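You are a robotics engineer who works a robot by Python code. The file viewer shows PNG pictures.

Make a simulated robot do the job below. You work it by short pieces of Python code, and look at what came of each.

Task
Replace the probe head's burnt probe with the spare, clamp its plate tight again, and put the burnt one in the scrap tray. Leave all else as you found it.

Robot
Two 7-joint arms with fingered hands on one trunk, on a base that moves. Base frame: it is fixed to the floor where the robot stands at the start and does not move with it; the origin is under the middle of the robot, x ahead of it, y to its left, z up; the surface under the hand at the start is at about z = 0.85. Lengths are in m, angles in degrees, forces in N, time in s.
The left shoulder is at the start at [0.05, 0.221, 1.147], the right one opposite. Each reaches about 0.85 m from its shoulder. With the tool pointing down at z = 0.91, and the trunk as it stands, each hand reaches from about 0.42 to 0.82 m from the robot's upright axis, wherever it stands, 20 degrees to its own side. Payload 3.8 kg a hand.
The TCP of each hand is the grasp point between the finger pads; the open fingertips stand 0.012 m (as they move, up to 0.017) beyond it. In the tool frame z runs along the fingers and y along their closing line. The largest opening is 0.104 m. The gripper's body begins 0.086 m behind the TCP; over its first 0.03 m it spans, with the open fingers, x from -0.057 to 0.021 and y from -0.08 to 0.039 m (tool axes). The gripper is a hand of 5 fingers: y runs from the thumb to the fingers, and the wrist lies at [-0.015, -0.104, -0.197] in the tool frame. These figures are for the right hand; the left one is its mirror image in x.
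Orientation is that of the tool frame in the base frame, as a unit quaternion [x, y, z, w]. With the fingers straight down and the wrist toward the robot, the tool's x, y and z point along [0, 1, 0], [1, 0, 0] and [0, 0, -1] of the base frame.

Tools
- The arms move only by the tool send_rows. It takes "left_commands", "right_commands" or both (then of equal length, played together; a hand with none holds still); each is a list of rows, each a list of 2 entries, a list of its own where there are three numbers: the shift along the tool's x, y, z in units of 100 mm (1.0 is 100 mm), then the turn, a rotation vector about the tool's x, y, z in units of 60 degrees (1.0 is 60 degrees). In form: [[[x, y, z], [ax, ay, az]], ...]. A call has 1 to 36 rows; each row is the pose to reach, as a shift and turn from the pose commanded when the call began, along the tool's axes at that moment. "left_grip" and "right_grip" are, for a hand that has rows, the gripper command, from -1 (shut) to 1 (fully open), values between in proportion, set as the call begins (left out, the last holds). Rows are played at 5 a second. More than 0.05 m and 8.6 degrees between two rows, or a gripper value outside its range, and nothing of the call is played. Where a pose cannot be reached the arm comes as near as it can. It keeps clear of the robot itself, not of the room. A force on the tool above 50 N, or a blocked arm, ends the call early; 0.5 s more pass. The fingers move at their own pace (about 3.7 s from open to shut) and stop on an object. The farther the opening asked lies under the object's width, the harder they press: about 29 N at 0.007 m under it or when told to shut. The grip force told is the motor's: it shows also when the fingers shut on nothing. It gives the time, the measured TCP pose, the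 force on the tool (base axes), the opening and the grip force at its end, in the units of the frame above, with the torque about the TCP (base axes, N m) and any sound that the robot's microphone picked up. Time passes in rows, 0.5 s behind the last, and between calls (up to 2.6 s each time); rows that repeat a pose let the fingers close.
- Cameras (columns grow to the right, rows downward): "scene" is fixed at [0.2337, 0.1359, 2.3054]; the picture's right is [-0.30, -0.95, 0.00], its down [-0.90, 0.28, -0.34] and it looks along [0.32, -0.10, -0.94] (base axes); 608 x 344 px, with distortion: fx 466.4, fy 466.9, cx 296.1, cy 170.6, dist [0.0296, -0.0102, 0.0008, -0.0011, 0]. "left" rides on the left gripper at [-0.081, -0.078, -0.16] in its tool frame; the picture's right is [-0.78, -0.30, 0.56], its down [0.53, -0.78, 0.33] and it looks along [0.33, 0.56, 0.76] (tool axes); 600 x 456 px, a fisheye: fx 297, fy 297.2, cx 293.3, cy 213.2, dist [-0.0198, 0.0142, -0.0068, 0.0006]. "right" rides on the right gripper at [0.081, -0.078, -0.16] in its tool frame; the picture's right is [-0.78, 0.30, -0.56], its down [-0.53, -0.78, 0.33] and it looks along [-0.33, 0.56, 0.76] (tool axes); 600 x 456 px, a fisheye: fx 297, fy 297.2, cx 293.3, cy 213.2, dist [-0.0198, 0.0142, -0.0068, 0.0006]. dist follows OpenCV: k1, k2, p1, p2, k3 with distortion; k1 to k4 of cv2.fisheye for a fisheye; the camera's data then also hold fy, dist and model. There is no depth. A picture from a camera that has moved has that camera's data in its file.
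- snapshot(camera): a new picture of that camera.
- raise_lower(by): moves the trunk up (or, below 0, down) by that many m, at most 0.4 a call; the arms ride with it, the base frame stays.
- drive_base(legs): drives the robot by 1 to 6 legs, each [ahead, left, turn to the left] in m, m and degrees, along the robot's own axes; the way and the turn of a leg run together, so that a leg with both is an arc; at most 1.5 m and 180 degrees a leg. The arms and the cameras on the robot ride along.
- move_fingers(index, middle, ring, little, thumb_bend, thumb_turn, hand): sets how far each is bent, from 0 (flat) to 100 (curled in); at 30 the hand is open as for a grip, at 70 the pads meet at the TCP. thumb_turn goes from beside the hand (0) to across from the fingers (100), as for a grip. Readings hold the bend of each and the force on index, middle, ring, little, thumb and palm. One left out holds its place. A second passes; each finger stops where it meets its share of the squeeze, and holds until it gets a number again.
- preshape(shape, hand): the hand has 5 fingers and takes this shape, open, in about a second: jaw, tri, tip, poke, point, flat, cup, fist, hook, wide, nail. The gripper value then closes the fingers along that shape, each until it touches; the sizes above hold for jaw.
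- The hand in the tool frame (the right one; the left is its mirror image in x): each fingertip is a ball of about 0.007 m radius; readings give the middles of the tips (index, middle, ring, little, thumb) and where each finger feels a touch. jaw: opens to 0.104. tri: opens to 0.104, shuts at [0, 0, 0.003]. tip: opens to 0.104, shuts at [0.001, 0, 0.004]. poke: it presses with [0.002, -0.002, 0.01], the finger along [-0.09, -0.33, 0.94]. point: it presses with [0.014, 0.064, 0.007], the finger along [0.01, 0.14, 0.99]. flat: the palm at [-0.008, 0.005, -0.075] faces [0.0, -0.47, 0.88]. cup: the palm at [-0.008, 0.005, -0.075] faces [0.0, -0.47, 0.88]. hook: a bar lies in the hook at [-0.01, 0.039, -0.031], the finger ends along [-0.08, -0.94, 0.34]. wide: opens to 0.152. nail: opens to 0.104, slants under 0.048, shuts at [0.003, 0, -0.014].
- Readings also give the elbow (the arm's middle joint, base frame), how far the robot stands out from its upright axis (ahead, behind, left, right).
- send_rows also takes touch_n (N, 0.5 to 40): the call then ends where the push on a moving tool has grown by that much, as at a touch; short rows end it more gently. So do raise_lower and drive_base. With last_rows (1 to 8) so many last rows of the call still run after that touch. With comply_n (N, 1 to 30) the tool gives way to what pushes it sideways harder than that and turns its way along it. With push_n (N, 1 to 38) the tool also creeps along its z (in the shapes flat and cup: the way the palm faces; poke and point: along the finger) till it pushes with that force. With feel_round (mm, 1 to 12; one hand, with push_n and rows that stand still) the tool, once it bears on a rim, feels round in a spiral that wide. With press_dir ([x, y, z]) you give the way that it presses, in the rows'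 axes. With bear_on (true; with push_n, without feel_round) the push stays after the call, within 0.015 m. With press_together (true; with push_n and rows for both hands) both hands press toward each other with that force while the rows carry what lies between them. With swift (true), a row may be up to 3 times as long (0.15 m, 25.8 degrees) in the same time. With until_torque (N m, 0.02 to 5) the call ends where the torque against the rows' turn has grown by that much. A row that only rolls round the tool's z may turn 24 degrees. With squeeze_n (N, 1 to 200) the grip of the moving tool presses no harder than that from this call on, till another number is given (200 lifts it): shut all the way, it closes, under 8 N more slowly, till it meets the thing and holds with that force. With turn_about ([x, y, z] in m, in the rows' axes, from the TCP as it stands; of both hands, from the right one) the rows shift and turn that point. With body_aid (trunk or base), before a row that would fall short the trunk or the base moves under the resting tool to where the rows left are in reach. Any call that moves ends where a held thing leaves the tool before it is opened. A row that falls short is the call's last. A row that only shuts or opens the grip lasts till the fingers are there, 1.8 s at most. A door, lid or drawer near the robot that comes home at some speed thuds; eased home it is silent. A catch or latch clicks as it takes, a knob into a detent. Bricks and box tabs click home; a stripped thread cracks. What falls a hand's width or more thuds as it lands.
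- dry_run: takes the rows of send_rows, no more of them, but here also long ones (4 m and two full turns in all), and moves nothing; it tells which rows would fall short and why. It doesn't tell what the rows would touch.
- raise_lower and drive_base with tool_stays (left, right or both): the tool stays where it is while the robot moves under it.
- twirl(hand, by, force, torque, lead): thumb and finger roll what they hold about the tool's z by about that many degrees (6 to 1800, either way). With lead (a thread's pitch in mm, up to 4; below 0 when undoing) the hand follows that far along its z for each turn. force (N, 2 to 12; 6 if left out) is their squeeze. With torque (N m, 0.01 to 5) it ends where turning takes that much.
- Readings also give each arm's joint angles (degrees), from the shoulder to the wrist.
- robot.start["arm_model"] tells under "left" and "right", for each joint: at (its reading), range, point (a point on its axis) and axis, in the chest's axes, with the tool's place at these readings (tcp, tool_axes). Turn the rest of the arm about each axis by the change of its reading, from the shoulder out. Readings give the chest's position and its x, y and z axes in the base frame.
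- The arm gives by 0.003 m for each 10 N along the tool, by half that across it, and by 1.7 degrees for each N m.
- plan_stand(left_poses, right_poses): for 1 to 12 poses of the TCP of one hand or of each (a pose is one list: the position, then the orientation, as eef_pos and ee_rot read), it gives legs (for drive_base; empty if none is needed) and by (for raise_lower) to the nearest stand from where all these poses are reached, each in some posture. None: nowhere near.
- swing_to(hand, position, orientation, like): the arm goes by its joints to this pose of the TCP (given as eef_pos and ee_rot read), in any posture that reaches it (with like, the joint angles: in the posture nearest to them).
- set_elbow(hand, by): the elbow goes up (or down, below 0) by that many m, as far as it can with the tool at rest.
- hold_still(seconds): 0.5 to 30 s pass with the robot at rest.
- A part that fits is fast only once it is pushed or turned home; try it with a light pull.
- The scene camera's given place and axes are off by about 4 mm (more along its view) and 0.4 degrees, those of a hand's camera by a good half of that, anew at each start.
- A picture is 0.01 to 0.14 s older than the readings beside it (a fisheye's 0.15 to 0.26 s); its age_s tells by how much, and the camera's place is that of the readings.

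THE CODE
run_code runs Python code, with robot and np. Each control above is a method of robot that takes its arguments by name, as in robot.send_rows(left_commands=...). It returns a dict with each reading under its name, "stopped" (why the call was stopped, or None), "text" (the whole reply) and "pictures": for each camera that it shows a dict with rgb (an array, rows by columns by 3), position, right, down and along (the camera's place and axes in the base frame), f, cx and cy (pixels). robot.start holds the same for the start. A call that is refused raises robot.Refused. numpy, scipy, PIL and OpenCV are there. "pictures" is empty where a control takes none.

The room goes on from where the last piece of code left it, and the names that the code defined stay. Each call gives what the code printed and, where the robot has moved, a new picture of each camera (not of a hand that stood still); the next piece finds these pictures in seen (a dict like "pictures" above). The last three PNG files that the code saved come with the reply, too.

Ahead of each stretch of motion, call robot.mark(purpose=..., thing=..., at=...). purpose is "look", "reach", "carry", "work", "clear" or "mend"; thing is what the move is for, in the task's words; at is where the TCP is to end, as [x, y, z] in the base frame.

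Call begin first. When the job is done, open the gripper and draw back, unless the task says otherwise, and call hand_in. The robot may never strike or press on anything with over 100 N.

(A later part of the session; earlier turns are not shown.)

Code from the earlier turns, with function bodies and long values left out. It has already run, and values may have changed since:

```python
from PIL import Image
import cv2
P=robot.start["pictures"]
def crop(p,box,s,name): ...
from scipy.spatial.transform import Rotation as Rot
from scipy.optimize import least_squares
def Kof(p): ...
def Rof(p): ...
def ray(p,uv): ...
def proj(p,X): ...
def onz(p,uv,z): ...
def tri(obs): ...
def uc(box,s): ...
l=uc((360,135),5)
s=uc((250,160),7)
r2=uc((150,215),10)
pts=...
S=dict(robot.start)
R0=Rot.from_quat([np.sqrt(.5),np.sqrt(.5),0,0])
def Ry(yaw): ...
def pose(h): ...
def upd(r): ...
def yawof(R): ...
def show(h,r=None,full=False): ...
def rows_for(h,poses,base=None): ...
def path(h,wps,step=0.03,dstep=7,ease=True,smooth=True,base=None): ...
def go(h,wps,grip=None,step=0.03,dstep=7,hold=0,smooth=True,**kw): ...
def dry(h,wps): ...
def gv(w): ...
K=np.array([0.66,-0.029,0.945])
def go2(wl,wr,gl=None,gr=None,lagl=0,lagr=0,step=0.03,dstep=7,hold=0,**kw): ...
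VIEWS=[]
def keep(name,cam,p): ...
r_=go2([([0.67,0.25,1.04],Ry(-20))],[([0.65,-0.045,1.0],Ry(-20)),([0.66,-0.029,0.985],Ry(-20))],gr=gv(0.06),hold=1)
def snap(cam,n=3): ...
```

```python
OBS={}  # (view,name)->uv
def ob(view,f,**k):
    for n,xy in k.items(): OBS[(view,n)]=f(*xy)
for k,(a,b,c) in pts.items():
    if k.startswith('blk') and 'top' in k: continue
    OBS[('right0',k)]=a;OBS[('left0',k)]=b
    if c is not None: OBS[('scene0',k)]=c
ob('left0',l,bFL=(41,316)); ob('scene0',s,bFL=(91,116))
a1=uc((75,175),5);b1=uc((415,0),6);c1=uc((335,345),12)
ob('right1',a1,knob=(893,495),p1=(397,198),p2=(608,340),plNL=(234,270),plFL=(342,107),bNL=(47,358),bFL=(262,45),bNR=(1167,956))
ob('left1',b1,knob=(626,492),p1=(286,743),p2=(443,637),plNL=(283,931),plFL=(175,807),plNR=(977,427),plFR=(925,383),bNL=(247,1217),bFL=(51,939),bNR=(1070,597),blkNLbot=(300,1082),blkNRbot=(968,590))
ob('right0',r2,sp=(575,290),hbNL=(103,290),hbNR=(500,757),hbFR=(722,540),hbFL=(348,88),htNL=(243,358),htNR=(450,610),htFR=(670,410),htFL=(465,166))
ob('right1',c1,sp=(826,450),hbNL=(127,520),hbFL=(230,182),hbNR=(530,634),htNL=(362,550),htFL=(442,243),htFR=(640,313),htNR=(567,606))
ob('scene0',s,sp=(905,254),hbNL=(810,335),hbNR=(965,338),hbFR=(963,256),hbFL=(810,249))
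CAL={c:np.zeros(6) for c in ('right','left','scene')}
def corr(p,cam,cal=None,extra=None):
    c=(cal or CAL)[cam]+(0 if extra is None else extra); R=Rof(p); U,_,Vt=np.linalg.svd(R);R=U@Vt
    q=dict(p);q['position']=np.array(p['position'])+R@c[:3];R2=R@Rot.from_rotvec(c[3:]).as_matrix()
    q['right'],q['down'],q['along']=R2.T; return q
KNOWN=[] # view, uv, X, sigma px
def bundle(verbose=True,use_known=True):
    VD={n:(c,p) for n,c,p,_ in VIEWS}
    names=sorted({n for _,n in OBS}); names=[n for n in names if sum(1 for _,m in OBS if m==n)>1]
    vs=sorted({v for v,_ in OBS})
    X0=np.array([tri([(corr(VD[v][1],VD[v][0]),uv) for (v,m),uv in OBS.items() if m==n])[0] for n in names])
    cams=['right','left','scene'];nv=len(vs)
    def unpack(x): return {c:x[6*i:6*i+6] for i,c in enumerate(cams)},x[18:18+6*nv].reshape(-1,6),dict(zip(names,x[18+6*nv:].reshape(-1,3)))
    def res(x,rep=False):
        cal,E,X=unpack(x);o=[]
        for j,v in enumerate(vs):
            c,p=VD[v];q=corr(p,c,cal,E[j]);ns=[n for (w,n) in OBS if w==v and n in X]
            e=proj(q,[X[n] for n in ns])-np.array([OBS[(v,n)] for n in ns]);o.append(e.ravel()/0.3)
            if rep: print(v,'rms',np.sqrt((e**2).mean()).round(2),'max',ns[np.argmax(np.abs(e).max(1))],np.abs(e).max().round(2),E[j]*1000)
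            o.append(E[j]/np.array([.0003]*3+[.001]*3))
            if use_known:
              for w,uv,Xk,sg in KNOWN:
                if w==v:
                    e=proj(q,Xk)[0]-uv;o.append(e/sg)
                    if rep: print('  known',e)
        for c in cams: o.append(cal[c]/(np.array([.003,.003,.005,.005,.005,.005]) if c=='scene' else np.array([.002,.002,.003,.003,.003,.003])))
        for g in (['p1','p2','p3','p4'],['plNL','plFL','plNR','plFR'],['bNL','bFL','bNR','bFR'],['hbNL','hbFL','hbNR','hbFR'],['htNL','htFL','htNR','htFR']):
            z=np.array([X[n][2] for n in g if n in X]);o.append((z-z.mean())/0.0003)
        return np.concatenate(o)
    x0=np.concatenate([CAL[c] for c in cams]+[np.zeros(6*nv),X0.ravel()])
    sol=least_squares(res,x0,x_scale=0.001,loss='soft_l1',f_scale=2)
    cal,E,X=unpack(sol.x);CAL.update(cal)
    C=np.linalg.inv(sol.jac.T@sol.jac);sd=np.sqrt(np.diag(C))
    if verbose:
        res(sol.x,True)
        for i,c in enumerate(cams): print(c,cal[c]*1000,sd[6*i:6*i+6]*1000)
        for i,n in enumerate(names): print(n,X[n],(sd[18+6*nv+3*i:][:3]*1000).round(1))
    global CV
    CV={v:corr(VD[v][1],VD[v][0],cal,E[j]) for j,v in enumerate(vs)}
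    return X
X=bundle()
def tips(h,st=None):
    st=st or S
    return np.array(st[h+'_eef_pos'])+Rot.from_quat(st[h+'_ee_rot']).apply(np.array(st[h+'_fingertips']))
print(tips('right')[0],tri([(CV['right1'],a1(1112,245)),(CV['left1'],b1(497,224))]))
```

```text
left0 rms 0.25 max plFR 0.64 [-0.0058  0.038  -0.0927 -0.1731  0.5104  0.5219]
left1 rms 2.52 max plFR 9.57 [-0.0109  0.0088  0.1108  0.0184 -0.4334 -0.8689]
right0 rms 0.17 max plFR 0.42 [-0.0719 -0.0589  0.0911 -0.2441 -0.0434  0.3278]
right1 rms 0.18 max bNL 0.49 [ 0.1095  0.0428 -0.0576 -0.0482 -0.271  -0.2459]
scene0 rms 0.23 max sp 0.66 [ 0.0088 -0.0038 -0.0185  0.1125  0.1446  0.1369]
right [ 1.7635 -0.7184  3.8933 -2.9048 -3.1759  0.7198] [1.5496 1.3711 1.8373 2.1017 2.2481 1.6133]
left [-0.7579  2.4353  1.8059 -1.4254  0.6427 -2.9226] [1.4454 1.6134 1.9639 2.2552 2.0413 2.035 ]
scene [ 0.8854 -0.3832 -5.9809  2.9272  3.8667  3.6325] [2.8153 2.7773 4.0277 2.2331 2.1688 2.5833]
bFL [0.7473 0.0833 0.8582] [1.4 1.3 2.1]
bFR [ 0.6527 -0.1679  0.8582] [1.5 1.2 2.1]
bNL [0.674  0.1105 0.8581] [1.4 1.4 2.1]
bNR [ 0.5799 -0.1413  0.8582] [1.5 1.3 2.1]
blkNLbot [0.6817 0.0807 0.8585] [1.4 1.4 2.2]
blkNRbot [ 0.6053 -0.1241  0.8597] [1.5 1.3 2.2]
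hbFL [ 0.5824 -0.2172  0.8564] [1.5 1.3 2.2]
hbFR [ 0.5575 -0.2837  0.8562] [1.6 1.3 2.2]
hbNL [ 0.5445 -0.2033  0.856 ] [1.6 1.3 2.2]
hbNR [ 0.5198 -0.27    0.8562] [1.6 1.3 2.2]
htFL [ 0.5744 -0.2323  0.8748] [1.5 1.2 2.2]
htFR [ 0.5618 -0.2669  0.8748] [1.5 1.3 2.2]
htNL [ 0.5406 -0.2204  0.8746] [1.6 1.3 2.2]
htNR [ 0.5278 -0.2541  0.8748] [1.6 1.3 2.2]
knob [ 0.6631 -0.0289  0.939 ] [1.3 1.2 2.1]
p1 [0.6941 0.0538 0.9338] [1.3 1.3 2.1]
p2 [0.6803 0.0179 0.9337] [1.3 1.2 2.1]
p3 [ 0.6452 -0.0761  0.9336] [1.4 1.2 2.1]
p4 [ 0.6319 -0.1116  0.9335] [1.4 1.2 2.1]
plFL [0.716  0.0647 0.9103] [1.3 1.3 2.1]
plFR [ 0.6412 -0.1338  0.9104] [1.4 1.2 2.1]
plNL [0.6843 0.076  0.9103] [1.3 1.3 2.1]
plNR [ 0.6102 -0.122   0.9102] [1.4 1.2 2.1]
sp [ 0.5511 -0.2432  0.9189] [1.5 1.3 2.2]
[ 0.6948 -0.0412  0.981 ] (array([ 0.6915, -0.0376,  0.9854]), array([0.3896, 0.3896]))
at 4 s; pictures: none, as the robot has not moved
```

```python
del OBS[('left1','plFR')]
X=bundle()
from PIL import ImageDraw
def overlay(p,box,s,name,balls=(),pts=(),lines=(),gamma=1.0):
    rgb=(255*(p['rgb']/255.)**gamma).astype(np.uint8)
    im=Image.fromarray(rgb).crop(box);im=im.resize((im.width*s,im.height*s),Image.LANCZOS);d=ImageDraw.Draw(im)
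    f=lambda Xs:[tuple(q) for q in ((proj(p,Xs)-box[:2]+.5)*s-.5)]
    for c,rad in balls:
        n=c-p['position'];n/=np.linalg.norm(n);a=np.cross(n,[0,0,1.]);a/=np.linalg.norm(a);b=np.cross(n,a)
        d.line(f([c+rad*(np.cos(t)*a+np.sin(t)*b) for t in np.linspace(0,2*np.pi,40)]),fill=(255,255,0))
    for c in pts:
        x,y=f([c])[0];d.line([(x-6,y),(x+6,y)],fill=(0,255,255));d.line([(x,y-6),(x,y+6)],fill=(0,255,255))
    for L in lines: d.line(f(L),fill=(0,255,255))
    im.save(name)
def circ(c,rad): return [np.array(c)+rad*np.array([np.cos(t),np.sin(t),0]) for t in np.linspace(0,2*np.pi,40)]
def ortho(p,c,half,name=None,res=0.0001,yaw=0):
    n=int(half/res);g=np.arange(-n,n+1)*res;A,B=np.meshgrid(g,g)
    Rz=Rot.from_euler('z',yaw,degrees=True)
    W=np.array(c)+Rz.apply(np.stack([-B.ravel(),-A.ravel(),0*A.ravel()],1))
    uv=proj(p,W).reshape(*A.shape,2).astype(np.float32)
    im=cv2.remap(p['rgb'],uv[...,0],uv[...,1],cv2.INTER_CUBIC)
    if name: Image.fromarray(im).save(name)
    return im
T=tips('right')
overlay(CV['right1'],(210,180,350,360),6,'a.png',[(T[0],.007),(T[4],.007)],gamma=.7)
overlay(CV['left1'],(460,0,590,120),8,'b.png',[(T[0],.007),(T[4],.007)],gamma=.7)
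ims=[ortho(CV[v],X['knob'],0.025) for v in ('right0','left0','right1','left1')]
Image.fromarray(np.vstack([np.hstack(ims[:2]),np.hstack(ims[2:])])).save('c.png')
```

```text
left0 rms 0.22 max blkNLbot 0.56 [-0.0126  0.0425 -0.0886 -0.3944  0.5085  0.138 ]
left1 rms 0.25 max blkNRbot 0.61 [-0.004   0.0014  0.1077  0.2093 -0.4089 -0.3638]
right0 rms 0.17 max blkNRbot 0.43 [-0.0511 -0.0708  0.0736 -0.2332  0.0048  0.3127]
right1 rms 0.18 max bNL 0.45 [ 0.0882  0.056  -0.0405 -0.0516 -0.3184 -0.2513]
scene0 rms 0.22 max sp 0.66 [ 0.0085 -0.0041 -0.0187  0.1113  0.1453  0.1294]
right [ 1.7689 -0.6579  3.8945 -2.8165 -3.1477  0.5389] [1.5398 1.3631 1.841  2.0805 2.2447 1.6021]
left [-0.7504  2.2261  1.9288 -1.6708  0.8381 -2.1003] [1.4418 1.59   1.9699 2.2673 2.0351 1.971 ]
scene [ 0.863  -0.4102 -6.0574  2.8907  3.8876  3.4116] [2.8137 2.7772 4.0322 2.2294 2.1669 2.5666]
bFL [0.7473 0.0832 0.8581] [1.4 1.3 2.1]
bFR [ 0.6527 -0.1679  0.8581] [1.5 1.2 2.1]
bNL [0.6739 0.1105 0.858 ] [1.4 1.4 2.1]
bNR [ 0.5799 -0.1413  0.8581] [1.5 1.3 2.1]
blkNLbot [0.6817 0.0807 0.8584] [1.4 1.3 2.2]
blkNRbot [ 0.6052 -0.1241  0.8595] [1.5 1.3 2.2]
hbFL [ 0.5824 -0.2172  0.8564] [1.5 1.2 2.2]
hbFR [ 0.5575 -0.2838  0.8562] [1.6 1.3 2.2]
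hbNL [ 0.5445 -0.2033  0.856 ] [1.6 1.3 2.2]
hbNR [ 0.5198 -0.2701  0.8562] [1.6 1.3 2.2]
htFL [ 0.5744 -0.2324  0.8747] [1.5 1.2 2.2]
htFR [ 0.5618 -0.267   0.8747] [1.5 1.3 2.2]
htNL [ 0.5406 -0.2205  0.8746] [1.5 1.3 2.2]
htNR [ 0.5278 -0.2542  0.8747] [1.6 1.3 2.2]
knob [ 0.663  -0.0289  0.939 ] [1.3 1.2 2.1]
p1 [0.694  0.0538 0.9337] [1.3 1.3 2.1]
p2 [0.6802 0.0179 0.9336] [1.3 1.2 2.1]
p3 [ 0.6452 -0.0761  0.9335] [1.4 1.2 2.1]
p4 [ 0.6319 -0.1116  0.9335] [1.4 1.2 2.1]
plFL [0.7159 0.0647 0.9103] [1.3 1.3 2.1]
plFR [ 0.6418 -0.134   0.9104] [1.4 1.2 2.1]
plNL [0.6842 0.076  0.9102] [1.3 1.3 2.1]
plNR [ 0.6101 -0.122   0.9101] [1.4 1.2 2.1]
sp [ 0.5511 -0.2433  0.9188] [1.5 1.2 2.2]
at 4 s; pictures: a.png, b.png, c.png
```

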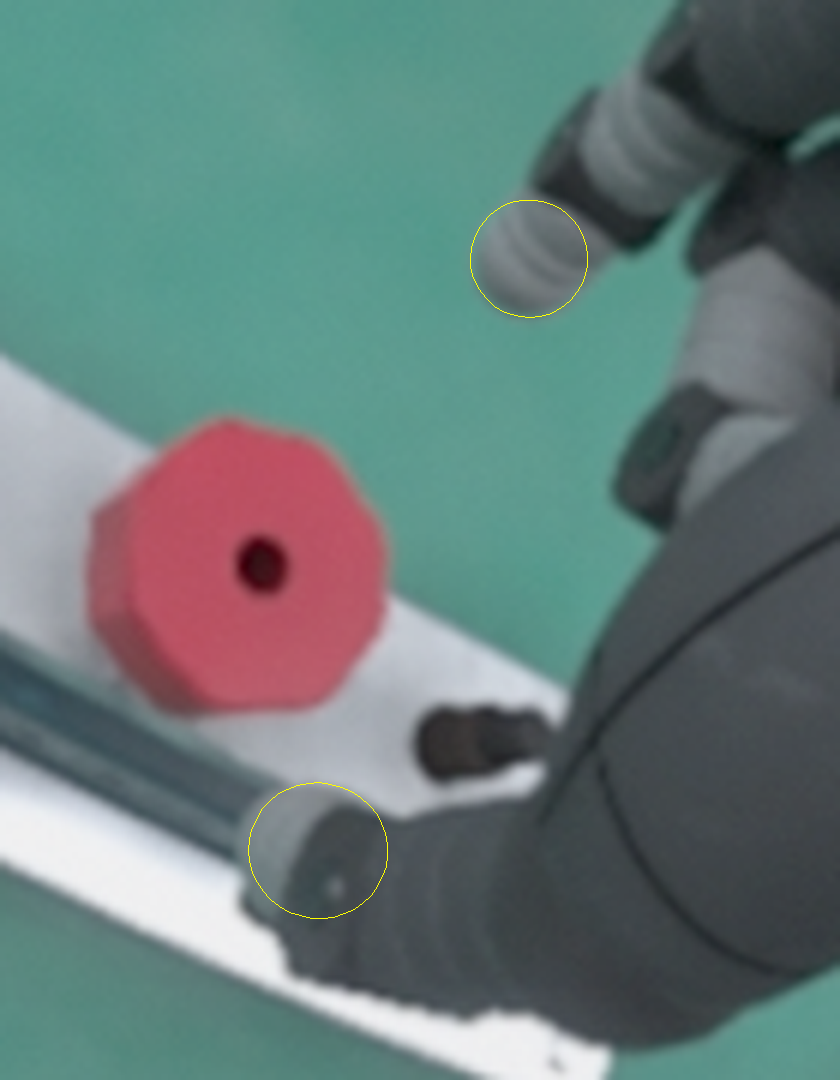

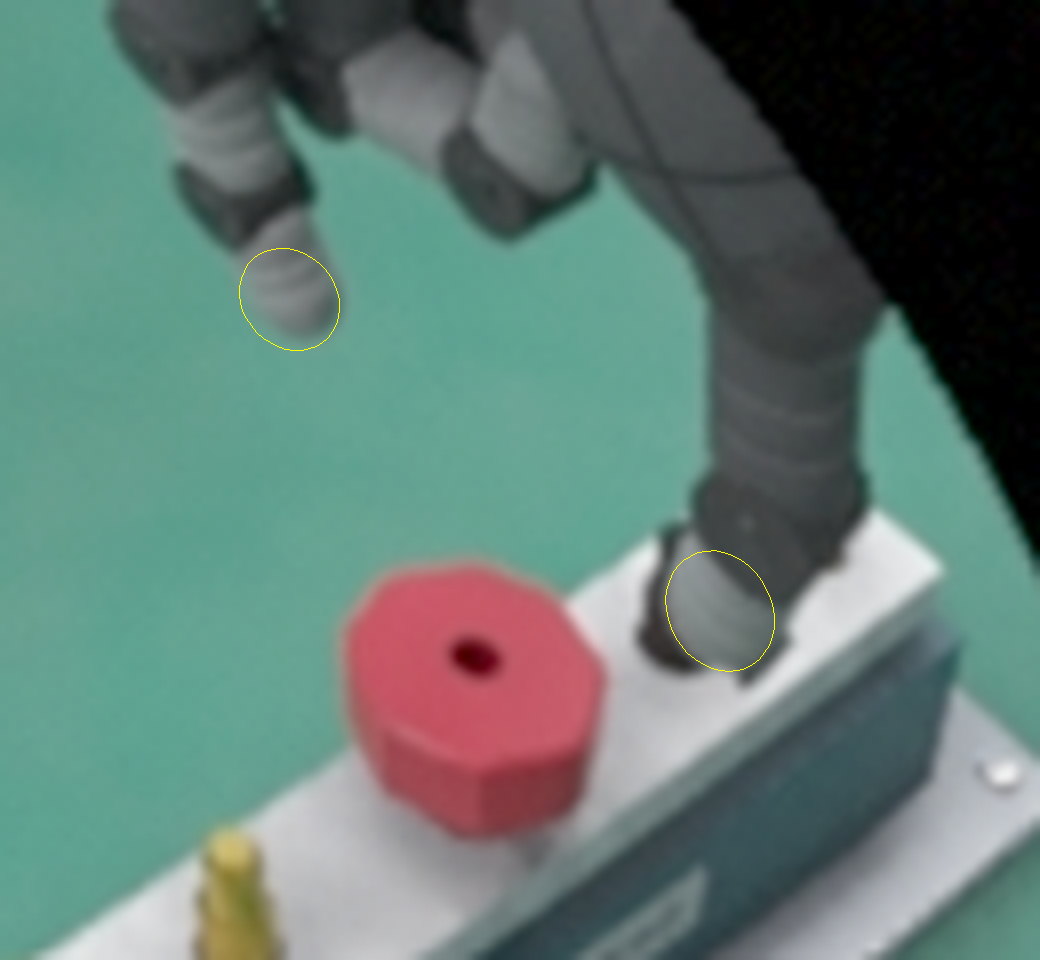

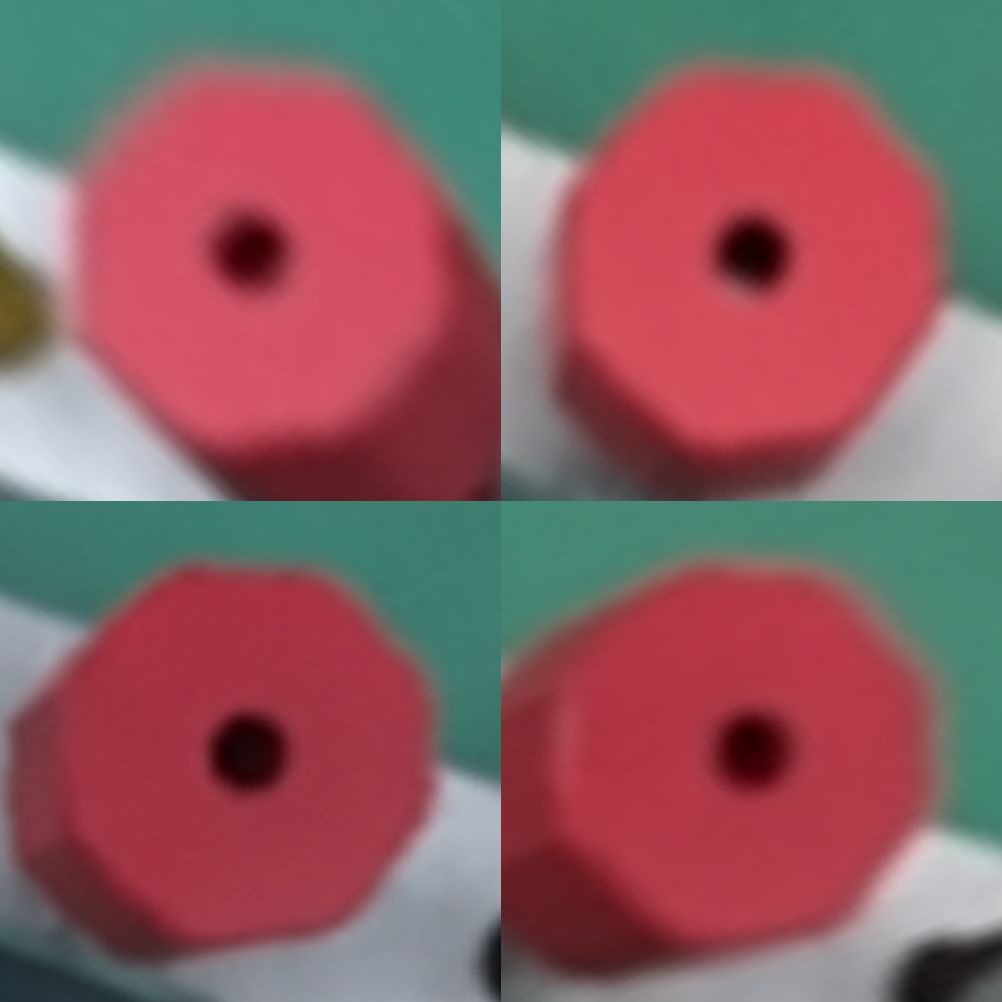

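```python
K=np.array([0.6628,-0.029,0.939]);YAW=-20.5
U=Ry(YAW).apply([1,0,0]);V=Ry(YAW).apply([0,1,0])
robot.mark(purpose='reach',thing='knob that clamps the plate',at=[K[0],K[1],0.934])
r_=go('right',[([K[0],K[1],0.965],Ry(-20)),([K[0],K[1],0.934],Ry(-20))],grip=gv(0.052),step=0.018)
def still(h,n=2,grip=None,**kw):
    a={h+'_commands':[[[0,0,0],[0,0,0]]]*n}
    if grip is not None:a[h+'_grip']=float(grip)
    r=upd(robot.send_rows(**a,**kw));show(h);return r
r_=still('right',1,grip=-1,squeeze_n=20)
print(r_['text']);print(tips('right')[[0,4]])
```

```text
right t 5.4 pos [ 0.6648 -0.0287  0.9351] rot [ -0.16   0.   -20.2 ] F [0.5, -1.3, -0.5] T [-0.03, 0.02, 0.0] w 0.0526 gf 0.0 ff [0.0, 0.0, 0.0, 0.1, 0.0, 0.1] stopped None
right t 7.1 pos [ 0.6649 -0.0291  0.9356] rot [ -0.16   0.   -20.36] F [1.3, -0.3, 1.3] T [-0.04, -0.06, -0.05] w 0.0316 gf 19.8 ff [18.8, 0.0, 0.0, 0.1, 18.1, 0.1] stopped None
clock: 7.1
left_eef_pos: [0.6711, 0.2502, 1.0397]
left_ee_rot: [0.818, 0.576, 0.0, 0.001]
left_contact_force: [0.6, 0.5, -0.2]
left_mean force: [-0.03, 0.1, -0.26]
left_ft_torque: [0.02, -0.01, -0.02]
left_width: 0.1038
left_grip_force: 0.1
left_shape: jaw
left_bend: [30.0, 30.0, 30.0, 30.0, 30.0, 97.0]
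left_finger forces: [0.0, 0.0, 0.1, 0.1, 0.0, 0.1]
left_fingertips: [[-0.0059, 0.0572, 0.0033], [0.0116, 0.0597, 0.0041], [0.0274, 0.0605, 0.0001], [0.0433, 0.0567, -0.0196], [-0.0001, -0.0595, 0.0018]]
left_joint angles: [71.3, 20.9, -14.1, 70.4, 36.6, -93.3, -9.7]
left_elbow: [0.3067, 0.3167, 1.0501]
right_eef_pos: [0.6649, -0.0291, 0.9356]
right_ee_rot: [0.821, 0.571, -0.001, 0.001]
right_contact_force: [1.3, -0.3, 1.3]
right_mean force: [0.45, 0.15, 0.31]
right_ft_torque: [-0.04, -0.06, -0.05]
right_width: 0.0316
right_grip_force: 19.8
right_shape: tip
right_bend: [57.0, 97.0, 98.0, 100.0, 57.0, 100.0]
right_finger forces: [18.8, 0.0, 0.0, 0.1, 18.1, 0.1]
right_fingertips: [[0.0035, 0.0234, 0.0042], [-0.0091, -0.0041, -0.0533], [-0.0249, -0.0085, -0.0598], [-0.0355, -0.0087, -0.0658], [-0.0002, -0.0238, 0.0032]]
right_touch: [[0.0023, 0.0192, 0.0042], -, -, -, [-0.0014, -0.0189, 0.003]]
right_joint angles: [89.0, 11.2, -77.9, 65.5, -138.0, 84.4, -107.1]
right_elbow: [0.3397, -0.2497, 1.1065]
right joints allow a turn about the tool's z of: [40.0, -50.0]
trunk travel left (down, up): [-0.225, 0.231]
robot x, y, heading: [0.0028, 0.0029, -0.2]
stands out: [0.75, 0.321, 0.383, 0.323]
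chest position: [0.01, -0.0001, 1.1521]
chest axes: [[0.99, -0.0001, -0.1411], [0.0001, 1.0, 0.0001], [0.1411, -0.0001, 0.99]]
[[ 0.6881 -0.034   0.9314]
 [ 0.6425 -0.021   0.9324]]
at 7 s; pictures: scene, right
```

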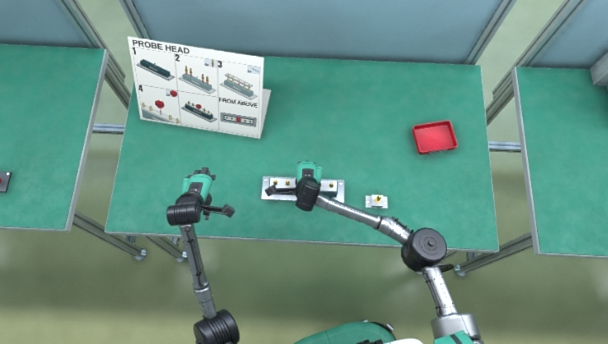

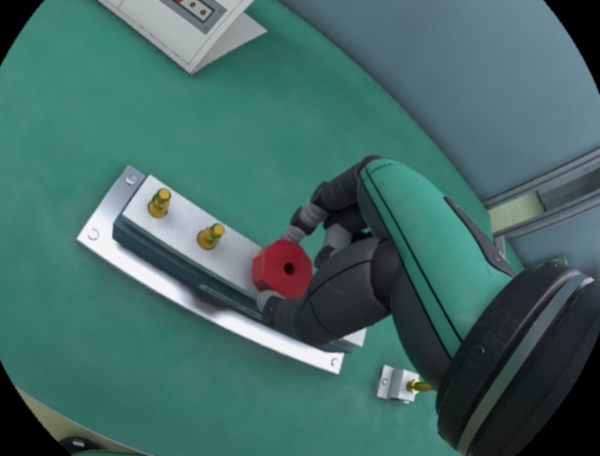

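```python
keep('right2','right',snap('right',1));keep('left2','left',snap('left',1))
def match(ref,new,Xp,half=0.005,search=0.004,res=0.0001):
    g=lambda im: im.astype(np.float32)
    a=g(ortho(ref,Xp,half,res=res));b=g(ortho(new,Xp,half+search,res=res))
    m=cv2.matchTemplate(b,a,cv2.TM_CCOEFF_NORMED);_,mx,_,loc=cv2.minMaxLoc(m)
    c=(m.shape[0]-1)/2
    d=np.array([-(loc[1]-c)*res,-(loc[0]-c)*res,0]);return d,mx
q=corr(V_right2,'right')
for n in ['knob','p1','p2','plNL','plFL','bNL','bFL','bNR','hbNL','hbFL','htNL','htFL','htNR']:
    d,mx=match(CV['right1'],q,X[n]);print(n,d*1000,round(mx,3))
    if mx>0.9: OBS[('right2',n)]=tuple(proj(q,X[n]+d)[0])
T=tips('right')
overlay(q,(230,200,350,350),7,'a.png',[(T[0],.007),(T[4],.007)],pts=[X['knob']],gamma=.7)
overlay(corr(V_left2,'left'),(470,30,580,130),9,'b.png',[(T[0],.007),(T[4],.007)],pts=[X['knob']],gamma=.7)
```

```text
knob [ 0.8 -0.7  0. ] 0.981
p1 [ 0.3 -0.2  0. ] 0.939
p2 [ 0.4 -0.2  0. ] 0.941
plNL [ 0.5 -0.3  0. ] 0.966
plFL [ 0.3 -0.3  0. ] 0.935
bNL [ 0.6 -0.4  0. ] 0.998
bFL [ 0.9 -0.3  0. ] 0.994
bNR [-0.  -1.2  0. ] 0.997
hbNL [-0.5 -2.5  0. ] 0.991
hbFL [-0.1 -1.9  0. ] 0.996
htNL [-0.5 -2.4  0. ] 0.996
htFL [-0.4 -2.2  0. ] 0.997
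htNR [-0.3 -2.   0. ] 0.993
at 7 s; pictures: a.png, b.png
```

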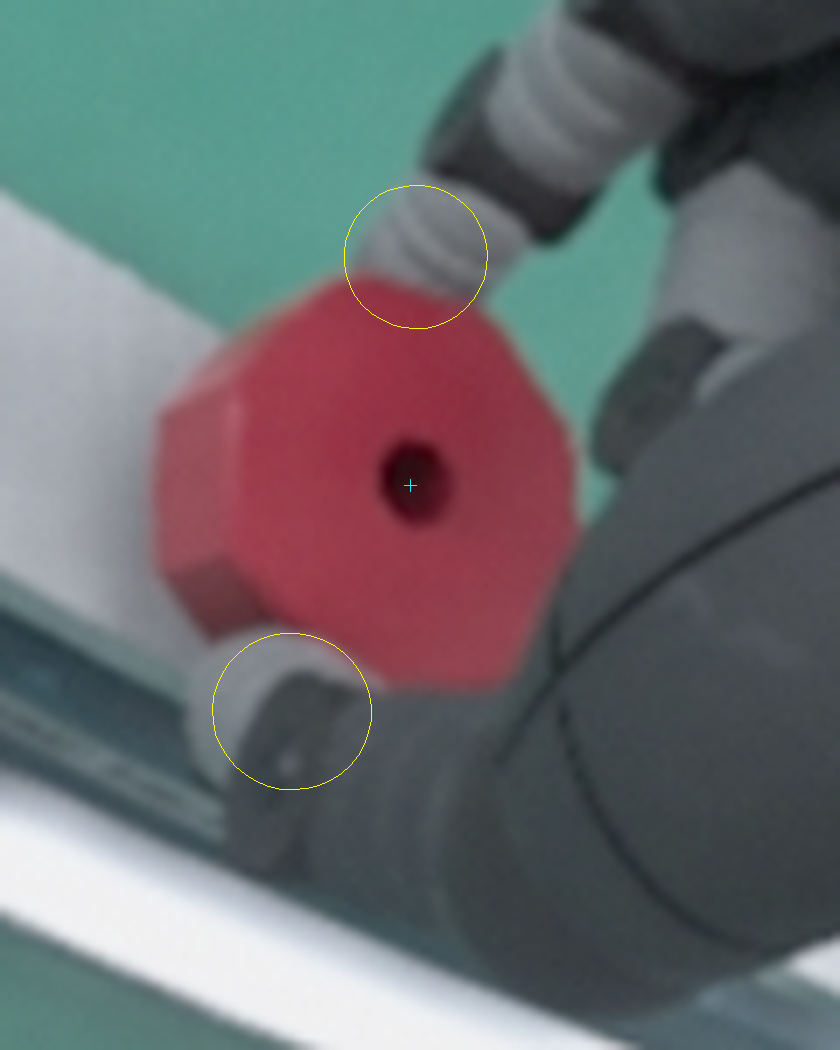

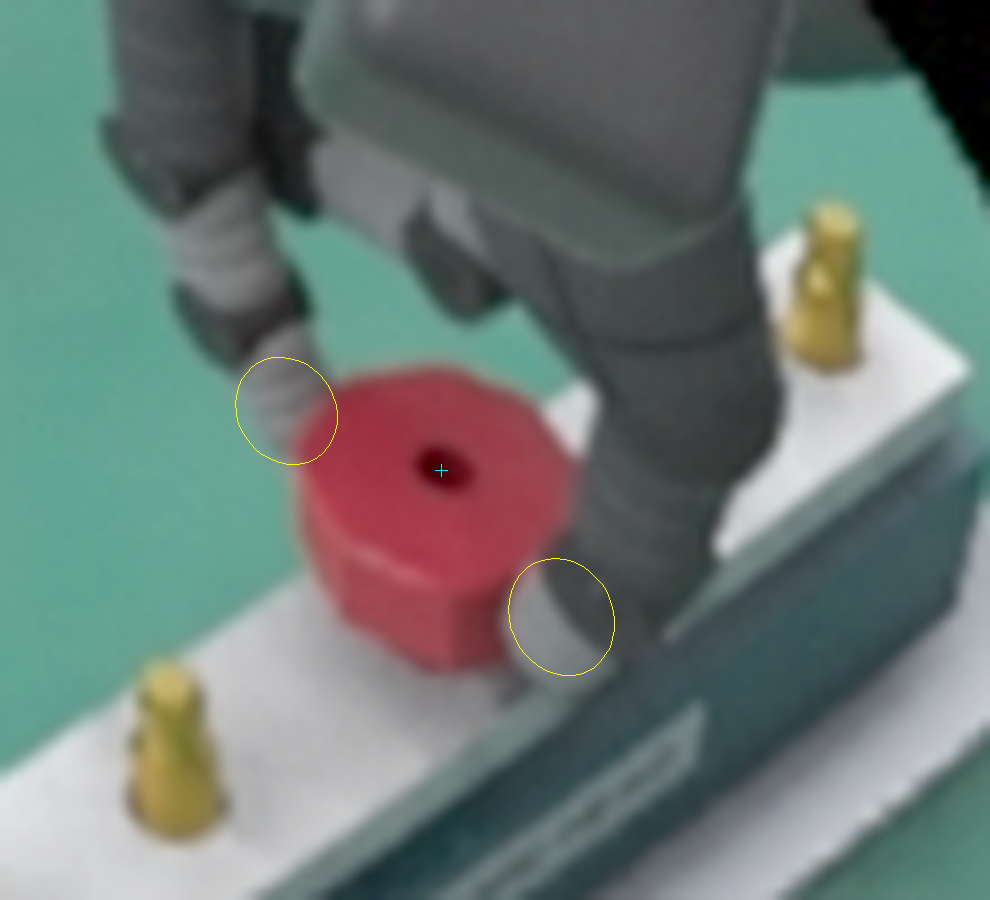

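```python
robot.mark(purpose='work',thing='knob that clamps the plate',at=[0.664,-0.029,0.935])
last=0
for i in range(5):
    r_=upd(robot.send_rows(right_commands=[[[0,0,0],[0,0,-4/60]]],squeeze_n=200,turn_about=[-0.0008,-0.0005,0]));show('right')
    tz=abs(S['right_ft_torque'][2])
    if i>0 and (tz<last-0.1 or tz<0.1): break
    last=tz
print(r_['text'])
```

```text
right t 7.7 pos [ 0.6646 -0.0273  0.9349] rot [ -0.16  -0.33 -16.26] F [2.1, 1.3, 1.0] T [-0.01, -0.03, 0.03] w 0.0286 gf 28.7 ff [29.5, 0.0, 0.1, 0.0, 26.2, 0.1] stopped None
right t 8.3 pos [ 0.6649 -0.0301  0.9347] rot [ -0.08  -0.41 -12.5 ] F [3.0, 1.7, -0.3] T [0.05, 0.02, -0.02] w 0.0278 gf 29.1 ff [28.8, 0.1, 0.1, 0.0, 25.7, 0.1] stopped None
clock: 8.3
left_eef_pos: [0.6715, 0.2503, 1.0393]
left_ee_rot: [0.818, 0.576, 0.0, 0.001]
left_contact_force: [0.4, 0.4, 0.0]
left_ft_torque: [0.03, 0.01, 0.0]
left_width: 0.1038
left_grip_force: 0.0
left_shape: jaw
left_bend: [30.0, 30.0, 30.0, 30.0, 30.0, 97.0]
left_finger forces: [0.0, 0.0, 0.0, 0.1, 0.1, 0.0]
left_fingertips: [[-0.0059, 0.0572, 0.0033], [0.0116, 0.0597, 0.0041], [0.0274, 0.0605, 0.0001], [0.0433, 0.0567, -0.0196], [-0.0001, -0.0595, 0.0018]]
left_joint angles: [71.3, 20.9, -14.1, 70.4, 36.6, -93.3, -9.7]
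left_elbow: [0.3068, 0.3168, 1.0484]
right_eef_pos: [0.6649, -0.0301, 0.9347]
right_ee_rot: [0.78, 0.626, 0.002, 0.003]
right_contact_force: [3.0, 1.7, -0.3]
right_ft_torque: [0.05, 0.02, -0.02]
right_width: 0.0278
right_grip_force: 29.1
right_shape: tip
right_bend: [57.0, 100.0, 100.0, 100.0, 57.0, 99.0]
right_finger forces: [28.8, 0.1, 0.1, 0.0, 25.7, 0.1]
right_fingertips: [[-0.0017, 0.0233, 0.0037], [-0.0094, -0.0015, -0.0582], [-0.0244, -0.005, -0.0648], [-0.0365, -0.0042, -0.0709], [0.0035, -0.022, 0.0029]]
right_touch: [[-0.0015, 0.0201, 0.0039], -, -, -, [0.002, -0.0191, 0.0032]]
right_joint angles: [88.6, 14.2, -77.8, 68.9, -136.4, 80.2, -113.2]
right_elbow: [0.3365, -0.2622, 1.1054]
right joints allow a turn about the tool's z of: [50.0, -40.0]
trunk travel left (down, up): [-0.225, 0.231]
robot x, y, heading: [0.0028, 0.0029, -0.2]
stands out: [0.75, 0.321, 0.383, 0.338]
chest position: [0.0105, 0.0, 1.152]
chest axes: [[0.9899, 0.0, -0.1416], [0.0, 1.0, 0.0], [0.1416, 0.0, 0.9899]]
at 8 s; pictures: scene, right
```

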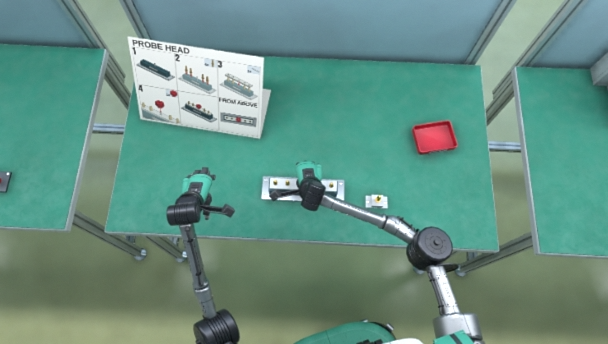

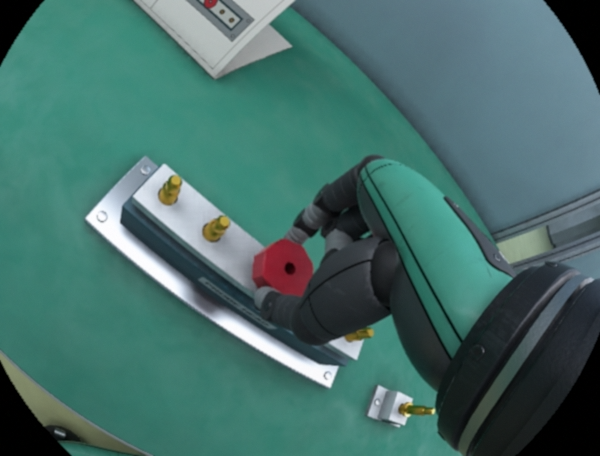

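```python
def ftips(h='right'):
    t=np.array(S[h+'_fingertips']);print('   tips',t[0]*1000,t[4]*1000,'touch',S.get(h+'_touch'))
last=0
for i in range(5):
    r_=upd(robot.send_rows(right_commands=[[[0,0,0],[0,0,-6/60]]],turn_about=[-0.0003,-0.0005,0]));show('right');ftips()
    tz=abs(S['right_ft_torque'][2])
    if tz<last-0.08 or tz>0.9: break
    last=tz
keep('right3','right',snap('right',1));keep('left3','left',snap('left',1))
ims=[ortho(p,X['knob'],0.025) for p in (CV['right1'],CV['left1'],corr(V_right3,'right'),corr(V_left3,'left'))]
Image.fromarray(np.vstack([np.hstack(ims[:2]),np.hstack(ims[2:])])).save('c.png')
```

```text
right t 9.0 pos [ 0.6648 -0.0298  0.9347] rot [-0.16 -0.32 -6.32] F [2.2, 0.8, 0.2] T [-0.02, -0.03, -0.07] w 0.0277 gf 28.8 ff [28.3, 0.0, 0.0, 0.0, 26.3, 0.0] stopped None
   tips [-1.7 23.3  3.7] [  3.5 -22.    2.9] touch [[-0.0007, 0.0196, 0.0039], None, None, None, [0.0007, -0.0192, 0.0028]]
right t 9.8 pos [ 0.6642 -0.0276  0.9344] rot [-0.24 -0.24 -0.16] F [1.7, 1.8, 0.4] T [0.01, -0.02, -0.05] w 0.0282 gf 29.8 ff [27.5, 0.1, 0.0, 0.1, 26.6, 0.0] stopped None
   tips [-1.7 23.3  3.7] [ -0.5 -23.1   3.1] touch [[-0.0009, 0.0201, 0.0041], None, None, None, [-0.0011, -0.0189, 0.0029]]
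right t 10.4 pos [ 0.6637 -0.0278  0.9344] rot [-0.32 -0.32  5.84] F [1.5, 3.0, 0.0] T [0.06, -0.02, 0.0] w 0.0283 gf 29.2 ff [28.0, 0.1, 0.1, 0.1, 26.9, 0.1] stopped None
   tips [-1.7 23.3  3.7] [  0.5 -23.    1.2] touch [[-0.0012, 0.02, 0.0039], None, None, None, [-0.0011, -0.0188, 0.0019]]
right t 11.0 pos [ 0.6635 -0.0276  0.935 ] rot [-0.32 -0.32 11.61] F [0.3, 4.4, 0.2] T [0.04, -0.02, -0.05] w 0.0283 gf 29.3 ff [27.0, 0.0, 0.1, 0.0, 27.2, 0.0] stopped None
   tips [-0.4 22.5  3.9] [  0.5 -23.    1.2] touch [[-0.0004, 0.0192, 0.0038], None, None, None, [-0.0003, -0.0195, 0.0021]]
right t 11.5 pos [ 0.6631 -0.0275  0.935 ] rot [-0.33 -0.33 17.82] F [-1.0, 1.6, 0.2] T [0.02, -0.05, -0.03] w 0.0283 gf 29.4 ff [26.7, 0.0, 0.0, 0.0, 27.0, 0.1] stopped None
   tips [-0.4 22.5  3.9] [  0.5 -23.    1.2] touch [[-0.0007, 0.0206, 0.0039], None, None, None, [-0.002, -0.0191, 0.0016]]
at 11 s; pictures: scene, right, c.png
```

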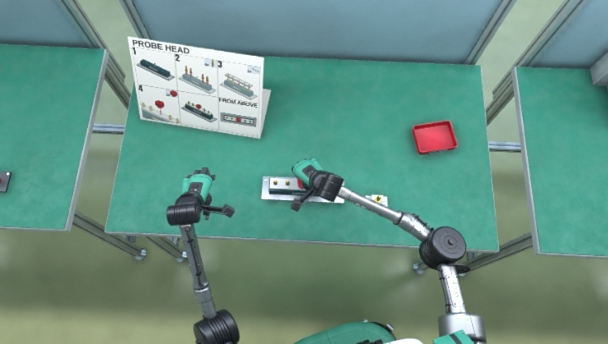

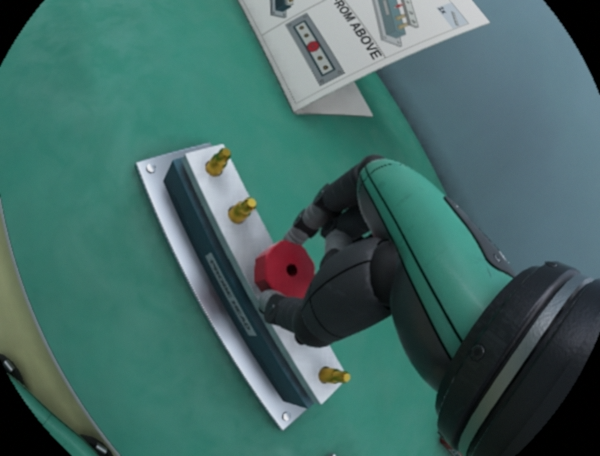

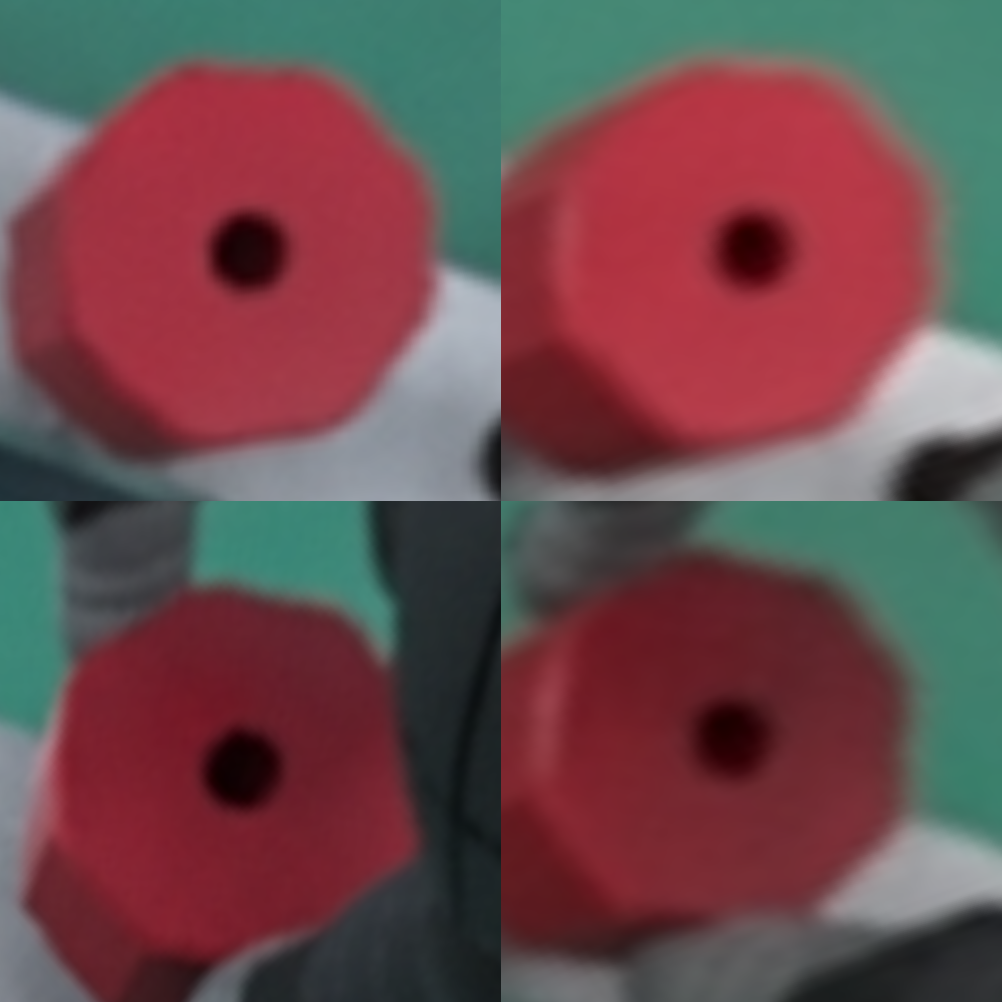

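```python
def addview(v,cam,ref,names,thr=0.92,search=0.005):
    q=corr(globals()['V_'+v],cam)
    for n in names:
        d,mx=match(CV[ref],q,X[n],search=search);print(v,n,d[:2]*1000,round(mx,3))
        if mx>thr: OBS[(v,n)]=tuple(proj(q,X[n]+d)[0])
addview('right3','right','right1',['p1','p2','plNL','plFL','bNL','bFL','bNR'])
addview('right3','right','right0',['p4','plNR'])
addview('left3','left','left1',['p1','p2','plNL','plFL','bNL','bFL','bNR','plNR'])
addview('left2','left','left1',['knob','p1','p2','plNL','plFL','bNL','bFL','bNR','plNR'])
overlay(corr(V_right3,'right'),(125,135,365,440),4,'a.png',pts=list(X.values()))
```

```text
right3 p1 [-5.   1.2] 0.439
right3 p2 [-5.   0.8] 0.596
right3 plNL [-5.   0.9] 0.071
right3 plFL [-5.  4.] 0.638
right3 bNL [-5.  -0.2] 0.454
right3 bFL [ 3.1 -2.6] 0.911
right3 bNR [ 4.8 -3.6] 0.99
right3 p4 [3. 5.] 0.604
right3 plNR [ 4.  -1.6] 0.933
left3 p1 [1.1 1.6] 0.995
left3 p2 [1.8 0.9] 0.816
left3 plNL [1.4 1.5] 0.998
left3 plFL [1.2 1.6] 0.996
left3 bNL [1.4 1.5] 0.997
left3 bFL [1.7 1.4] 0.997
left3 bNR [1.7 2.7] 0.997
left3 plNR [1.4 2.8] 0.999
left2 knob [-0.  -0.4] 0.988
left2 p1 [-0.2 -0.3] 0.997
left2 p2 [-0.1 -0.3] 0.99
left2 plNL [-0.1 -0.1] 0.999
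left2 plFL [-0.1 -0.1] 0.998
left2 bNL [-0.3 -0.2] 0.999
left2 bFL [-0.1 -0.1] 0.998
left2 bNR [-0.2 -0.3] 0.999
left2 plNR [-0.2 -0.4] 0.999
at 11 s; pictures: a.png
```

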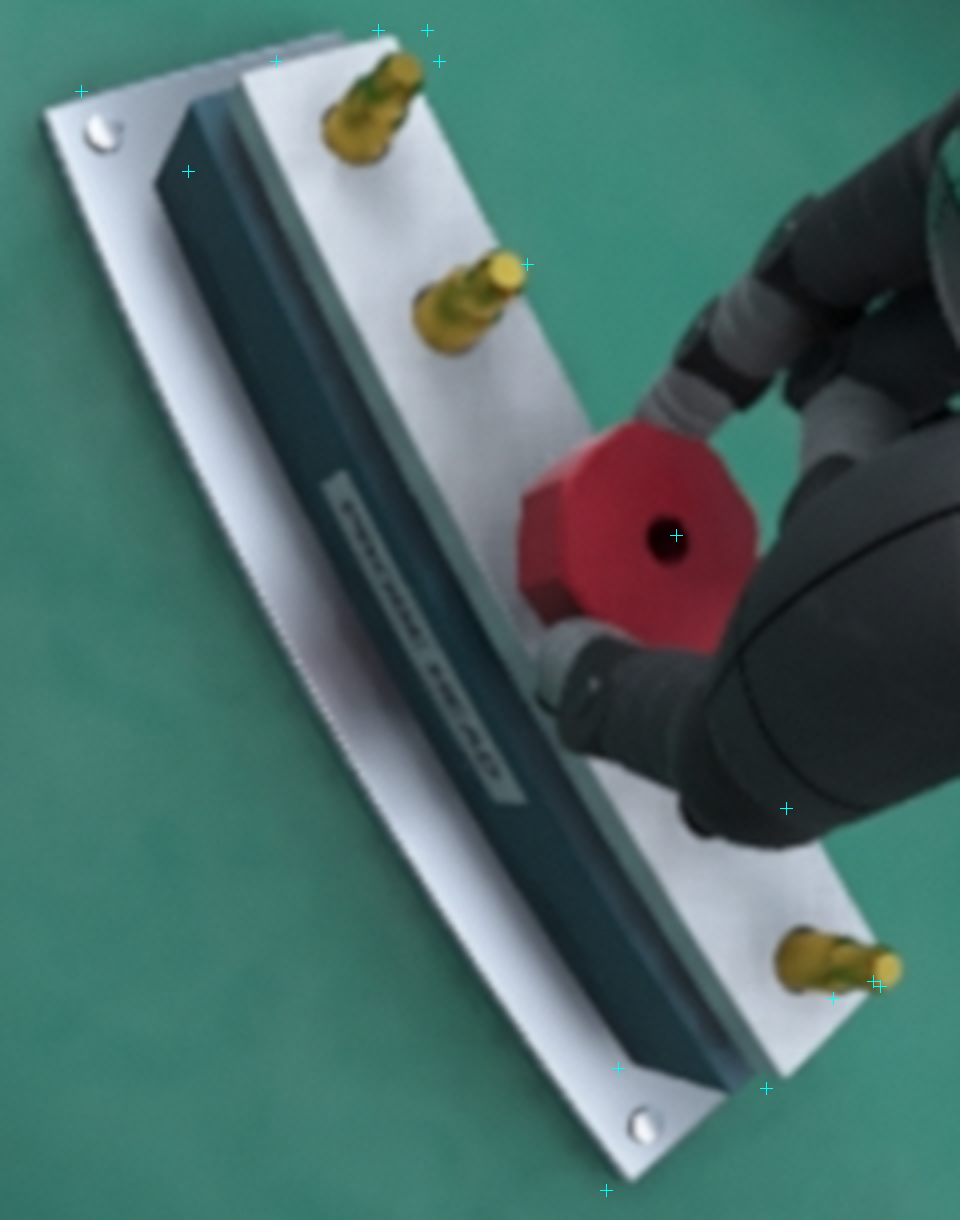

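```python
for k in [k for k in OBS if k[0] in('right3','left3')]: del OBS[k]
print(V_right3['age_s'],V_right3['position'],V_left3['position'],V_left2['position'],V_left1['position'])
print(seen['right']['age_s'],seen['right']['position'])
keep('right4','right',snap('right',1));keep('left4','left',snap('left',1));show('right');show('left');ftips()
print(V_right4['age_s'],V_right4['position'],V_left4['position'])
addview('right4','right','right1',['p1','p2','plNL','plFL','bNL','bFL','bNR'])
addview('right4','right','right0',['p4','plNR'])
addview('left4','left','left1',['p1','p2','plNL','plFL','bNL','bFL','bNR','plNR'])
overlay(corr(V_right4,'right'),(125,135,365,440),4,'a.png',pts=list(X.values()))
```

```text
0.219 [0.5622 0.0261 1.0929] [0.5726 0.2006 1.1997] [0.5712 0.1994 1.2011] [0.5711 0.1996 1.2011]
0.219 [0.5622 0.0261 1.0929]
right t 11.5 pos [ 0.6631 -0.0275  0.935 ] rot [-0.33 -0.33 17.82] F [-1.0, 1.6, 0.2] T [0.02, -0.05, -0.03] w 0.0283 gf 29.4 ff [26.7, 0.0, 0.0, 0.0, 27.0, 0.1] stopped None
left t 11.5 pos [0.6712 0.2503 1.0395] rot [ -0.08  -0.08 -19.7 ] F [0.2, 0.8, 0.4] T [-0.01, 0.03, 0.03] w 0.1038 gf 0.1 ff [0.1, 0.0, 0.1, 0.0, 0.0, 0.0] stopped None
   tips [-0.4 22.5  3.9] [  0.5 -23.    1.2] touch [[-0.0007, 0.0206, 0.0039], None, None, None, [-0.002, -0.0191, 0.0016]]
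0.219 [0.5622 0.0261 1.0929] [0.5726 0.2006 1.1997]
right4 p1 [-5.   1.2] 0.44
right4 p2 [-5.   0.8] 0.597
right4 plNL [-5.   0.9] 0.071
right4 plFL [-5.  4.] 0.639
right4 bNL [-5.  -0.2] 0.453
right4 bFL [ 3.1 -2.6] 0.909
right4 bNR [ 4.8 -3.6] 0.989
right4 p4 [3. 5.] 0.605
right4 plNR [ 4.  -1.6] 0.932
left4 p1 [1.1 1.6] 0.995
left4 p2 [1.8 0.9] 0.814
left4 plNL [1.4 1.5] 0.998
left4 plFL [1.2 1.6] 0.996
left4 bNL [1.4 1.5] 0.996
left4 bFL [1.6 1.4] 0.998
left4 bNR [1.7 2.8] 0.997
left4 plNR [1.4 2.8] 0.999
at 11 s; pictures: a.png
```

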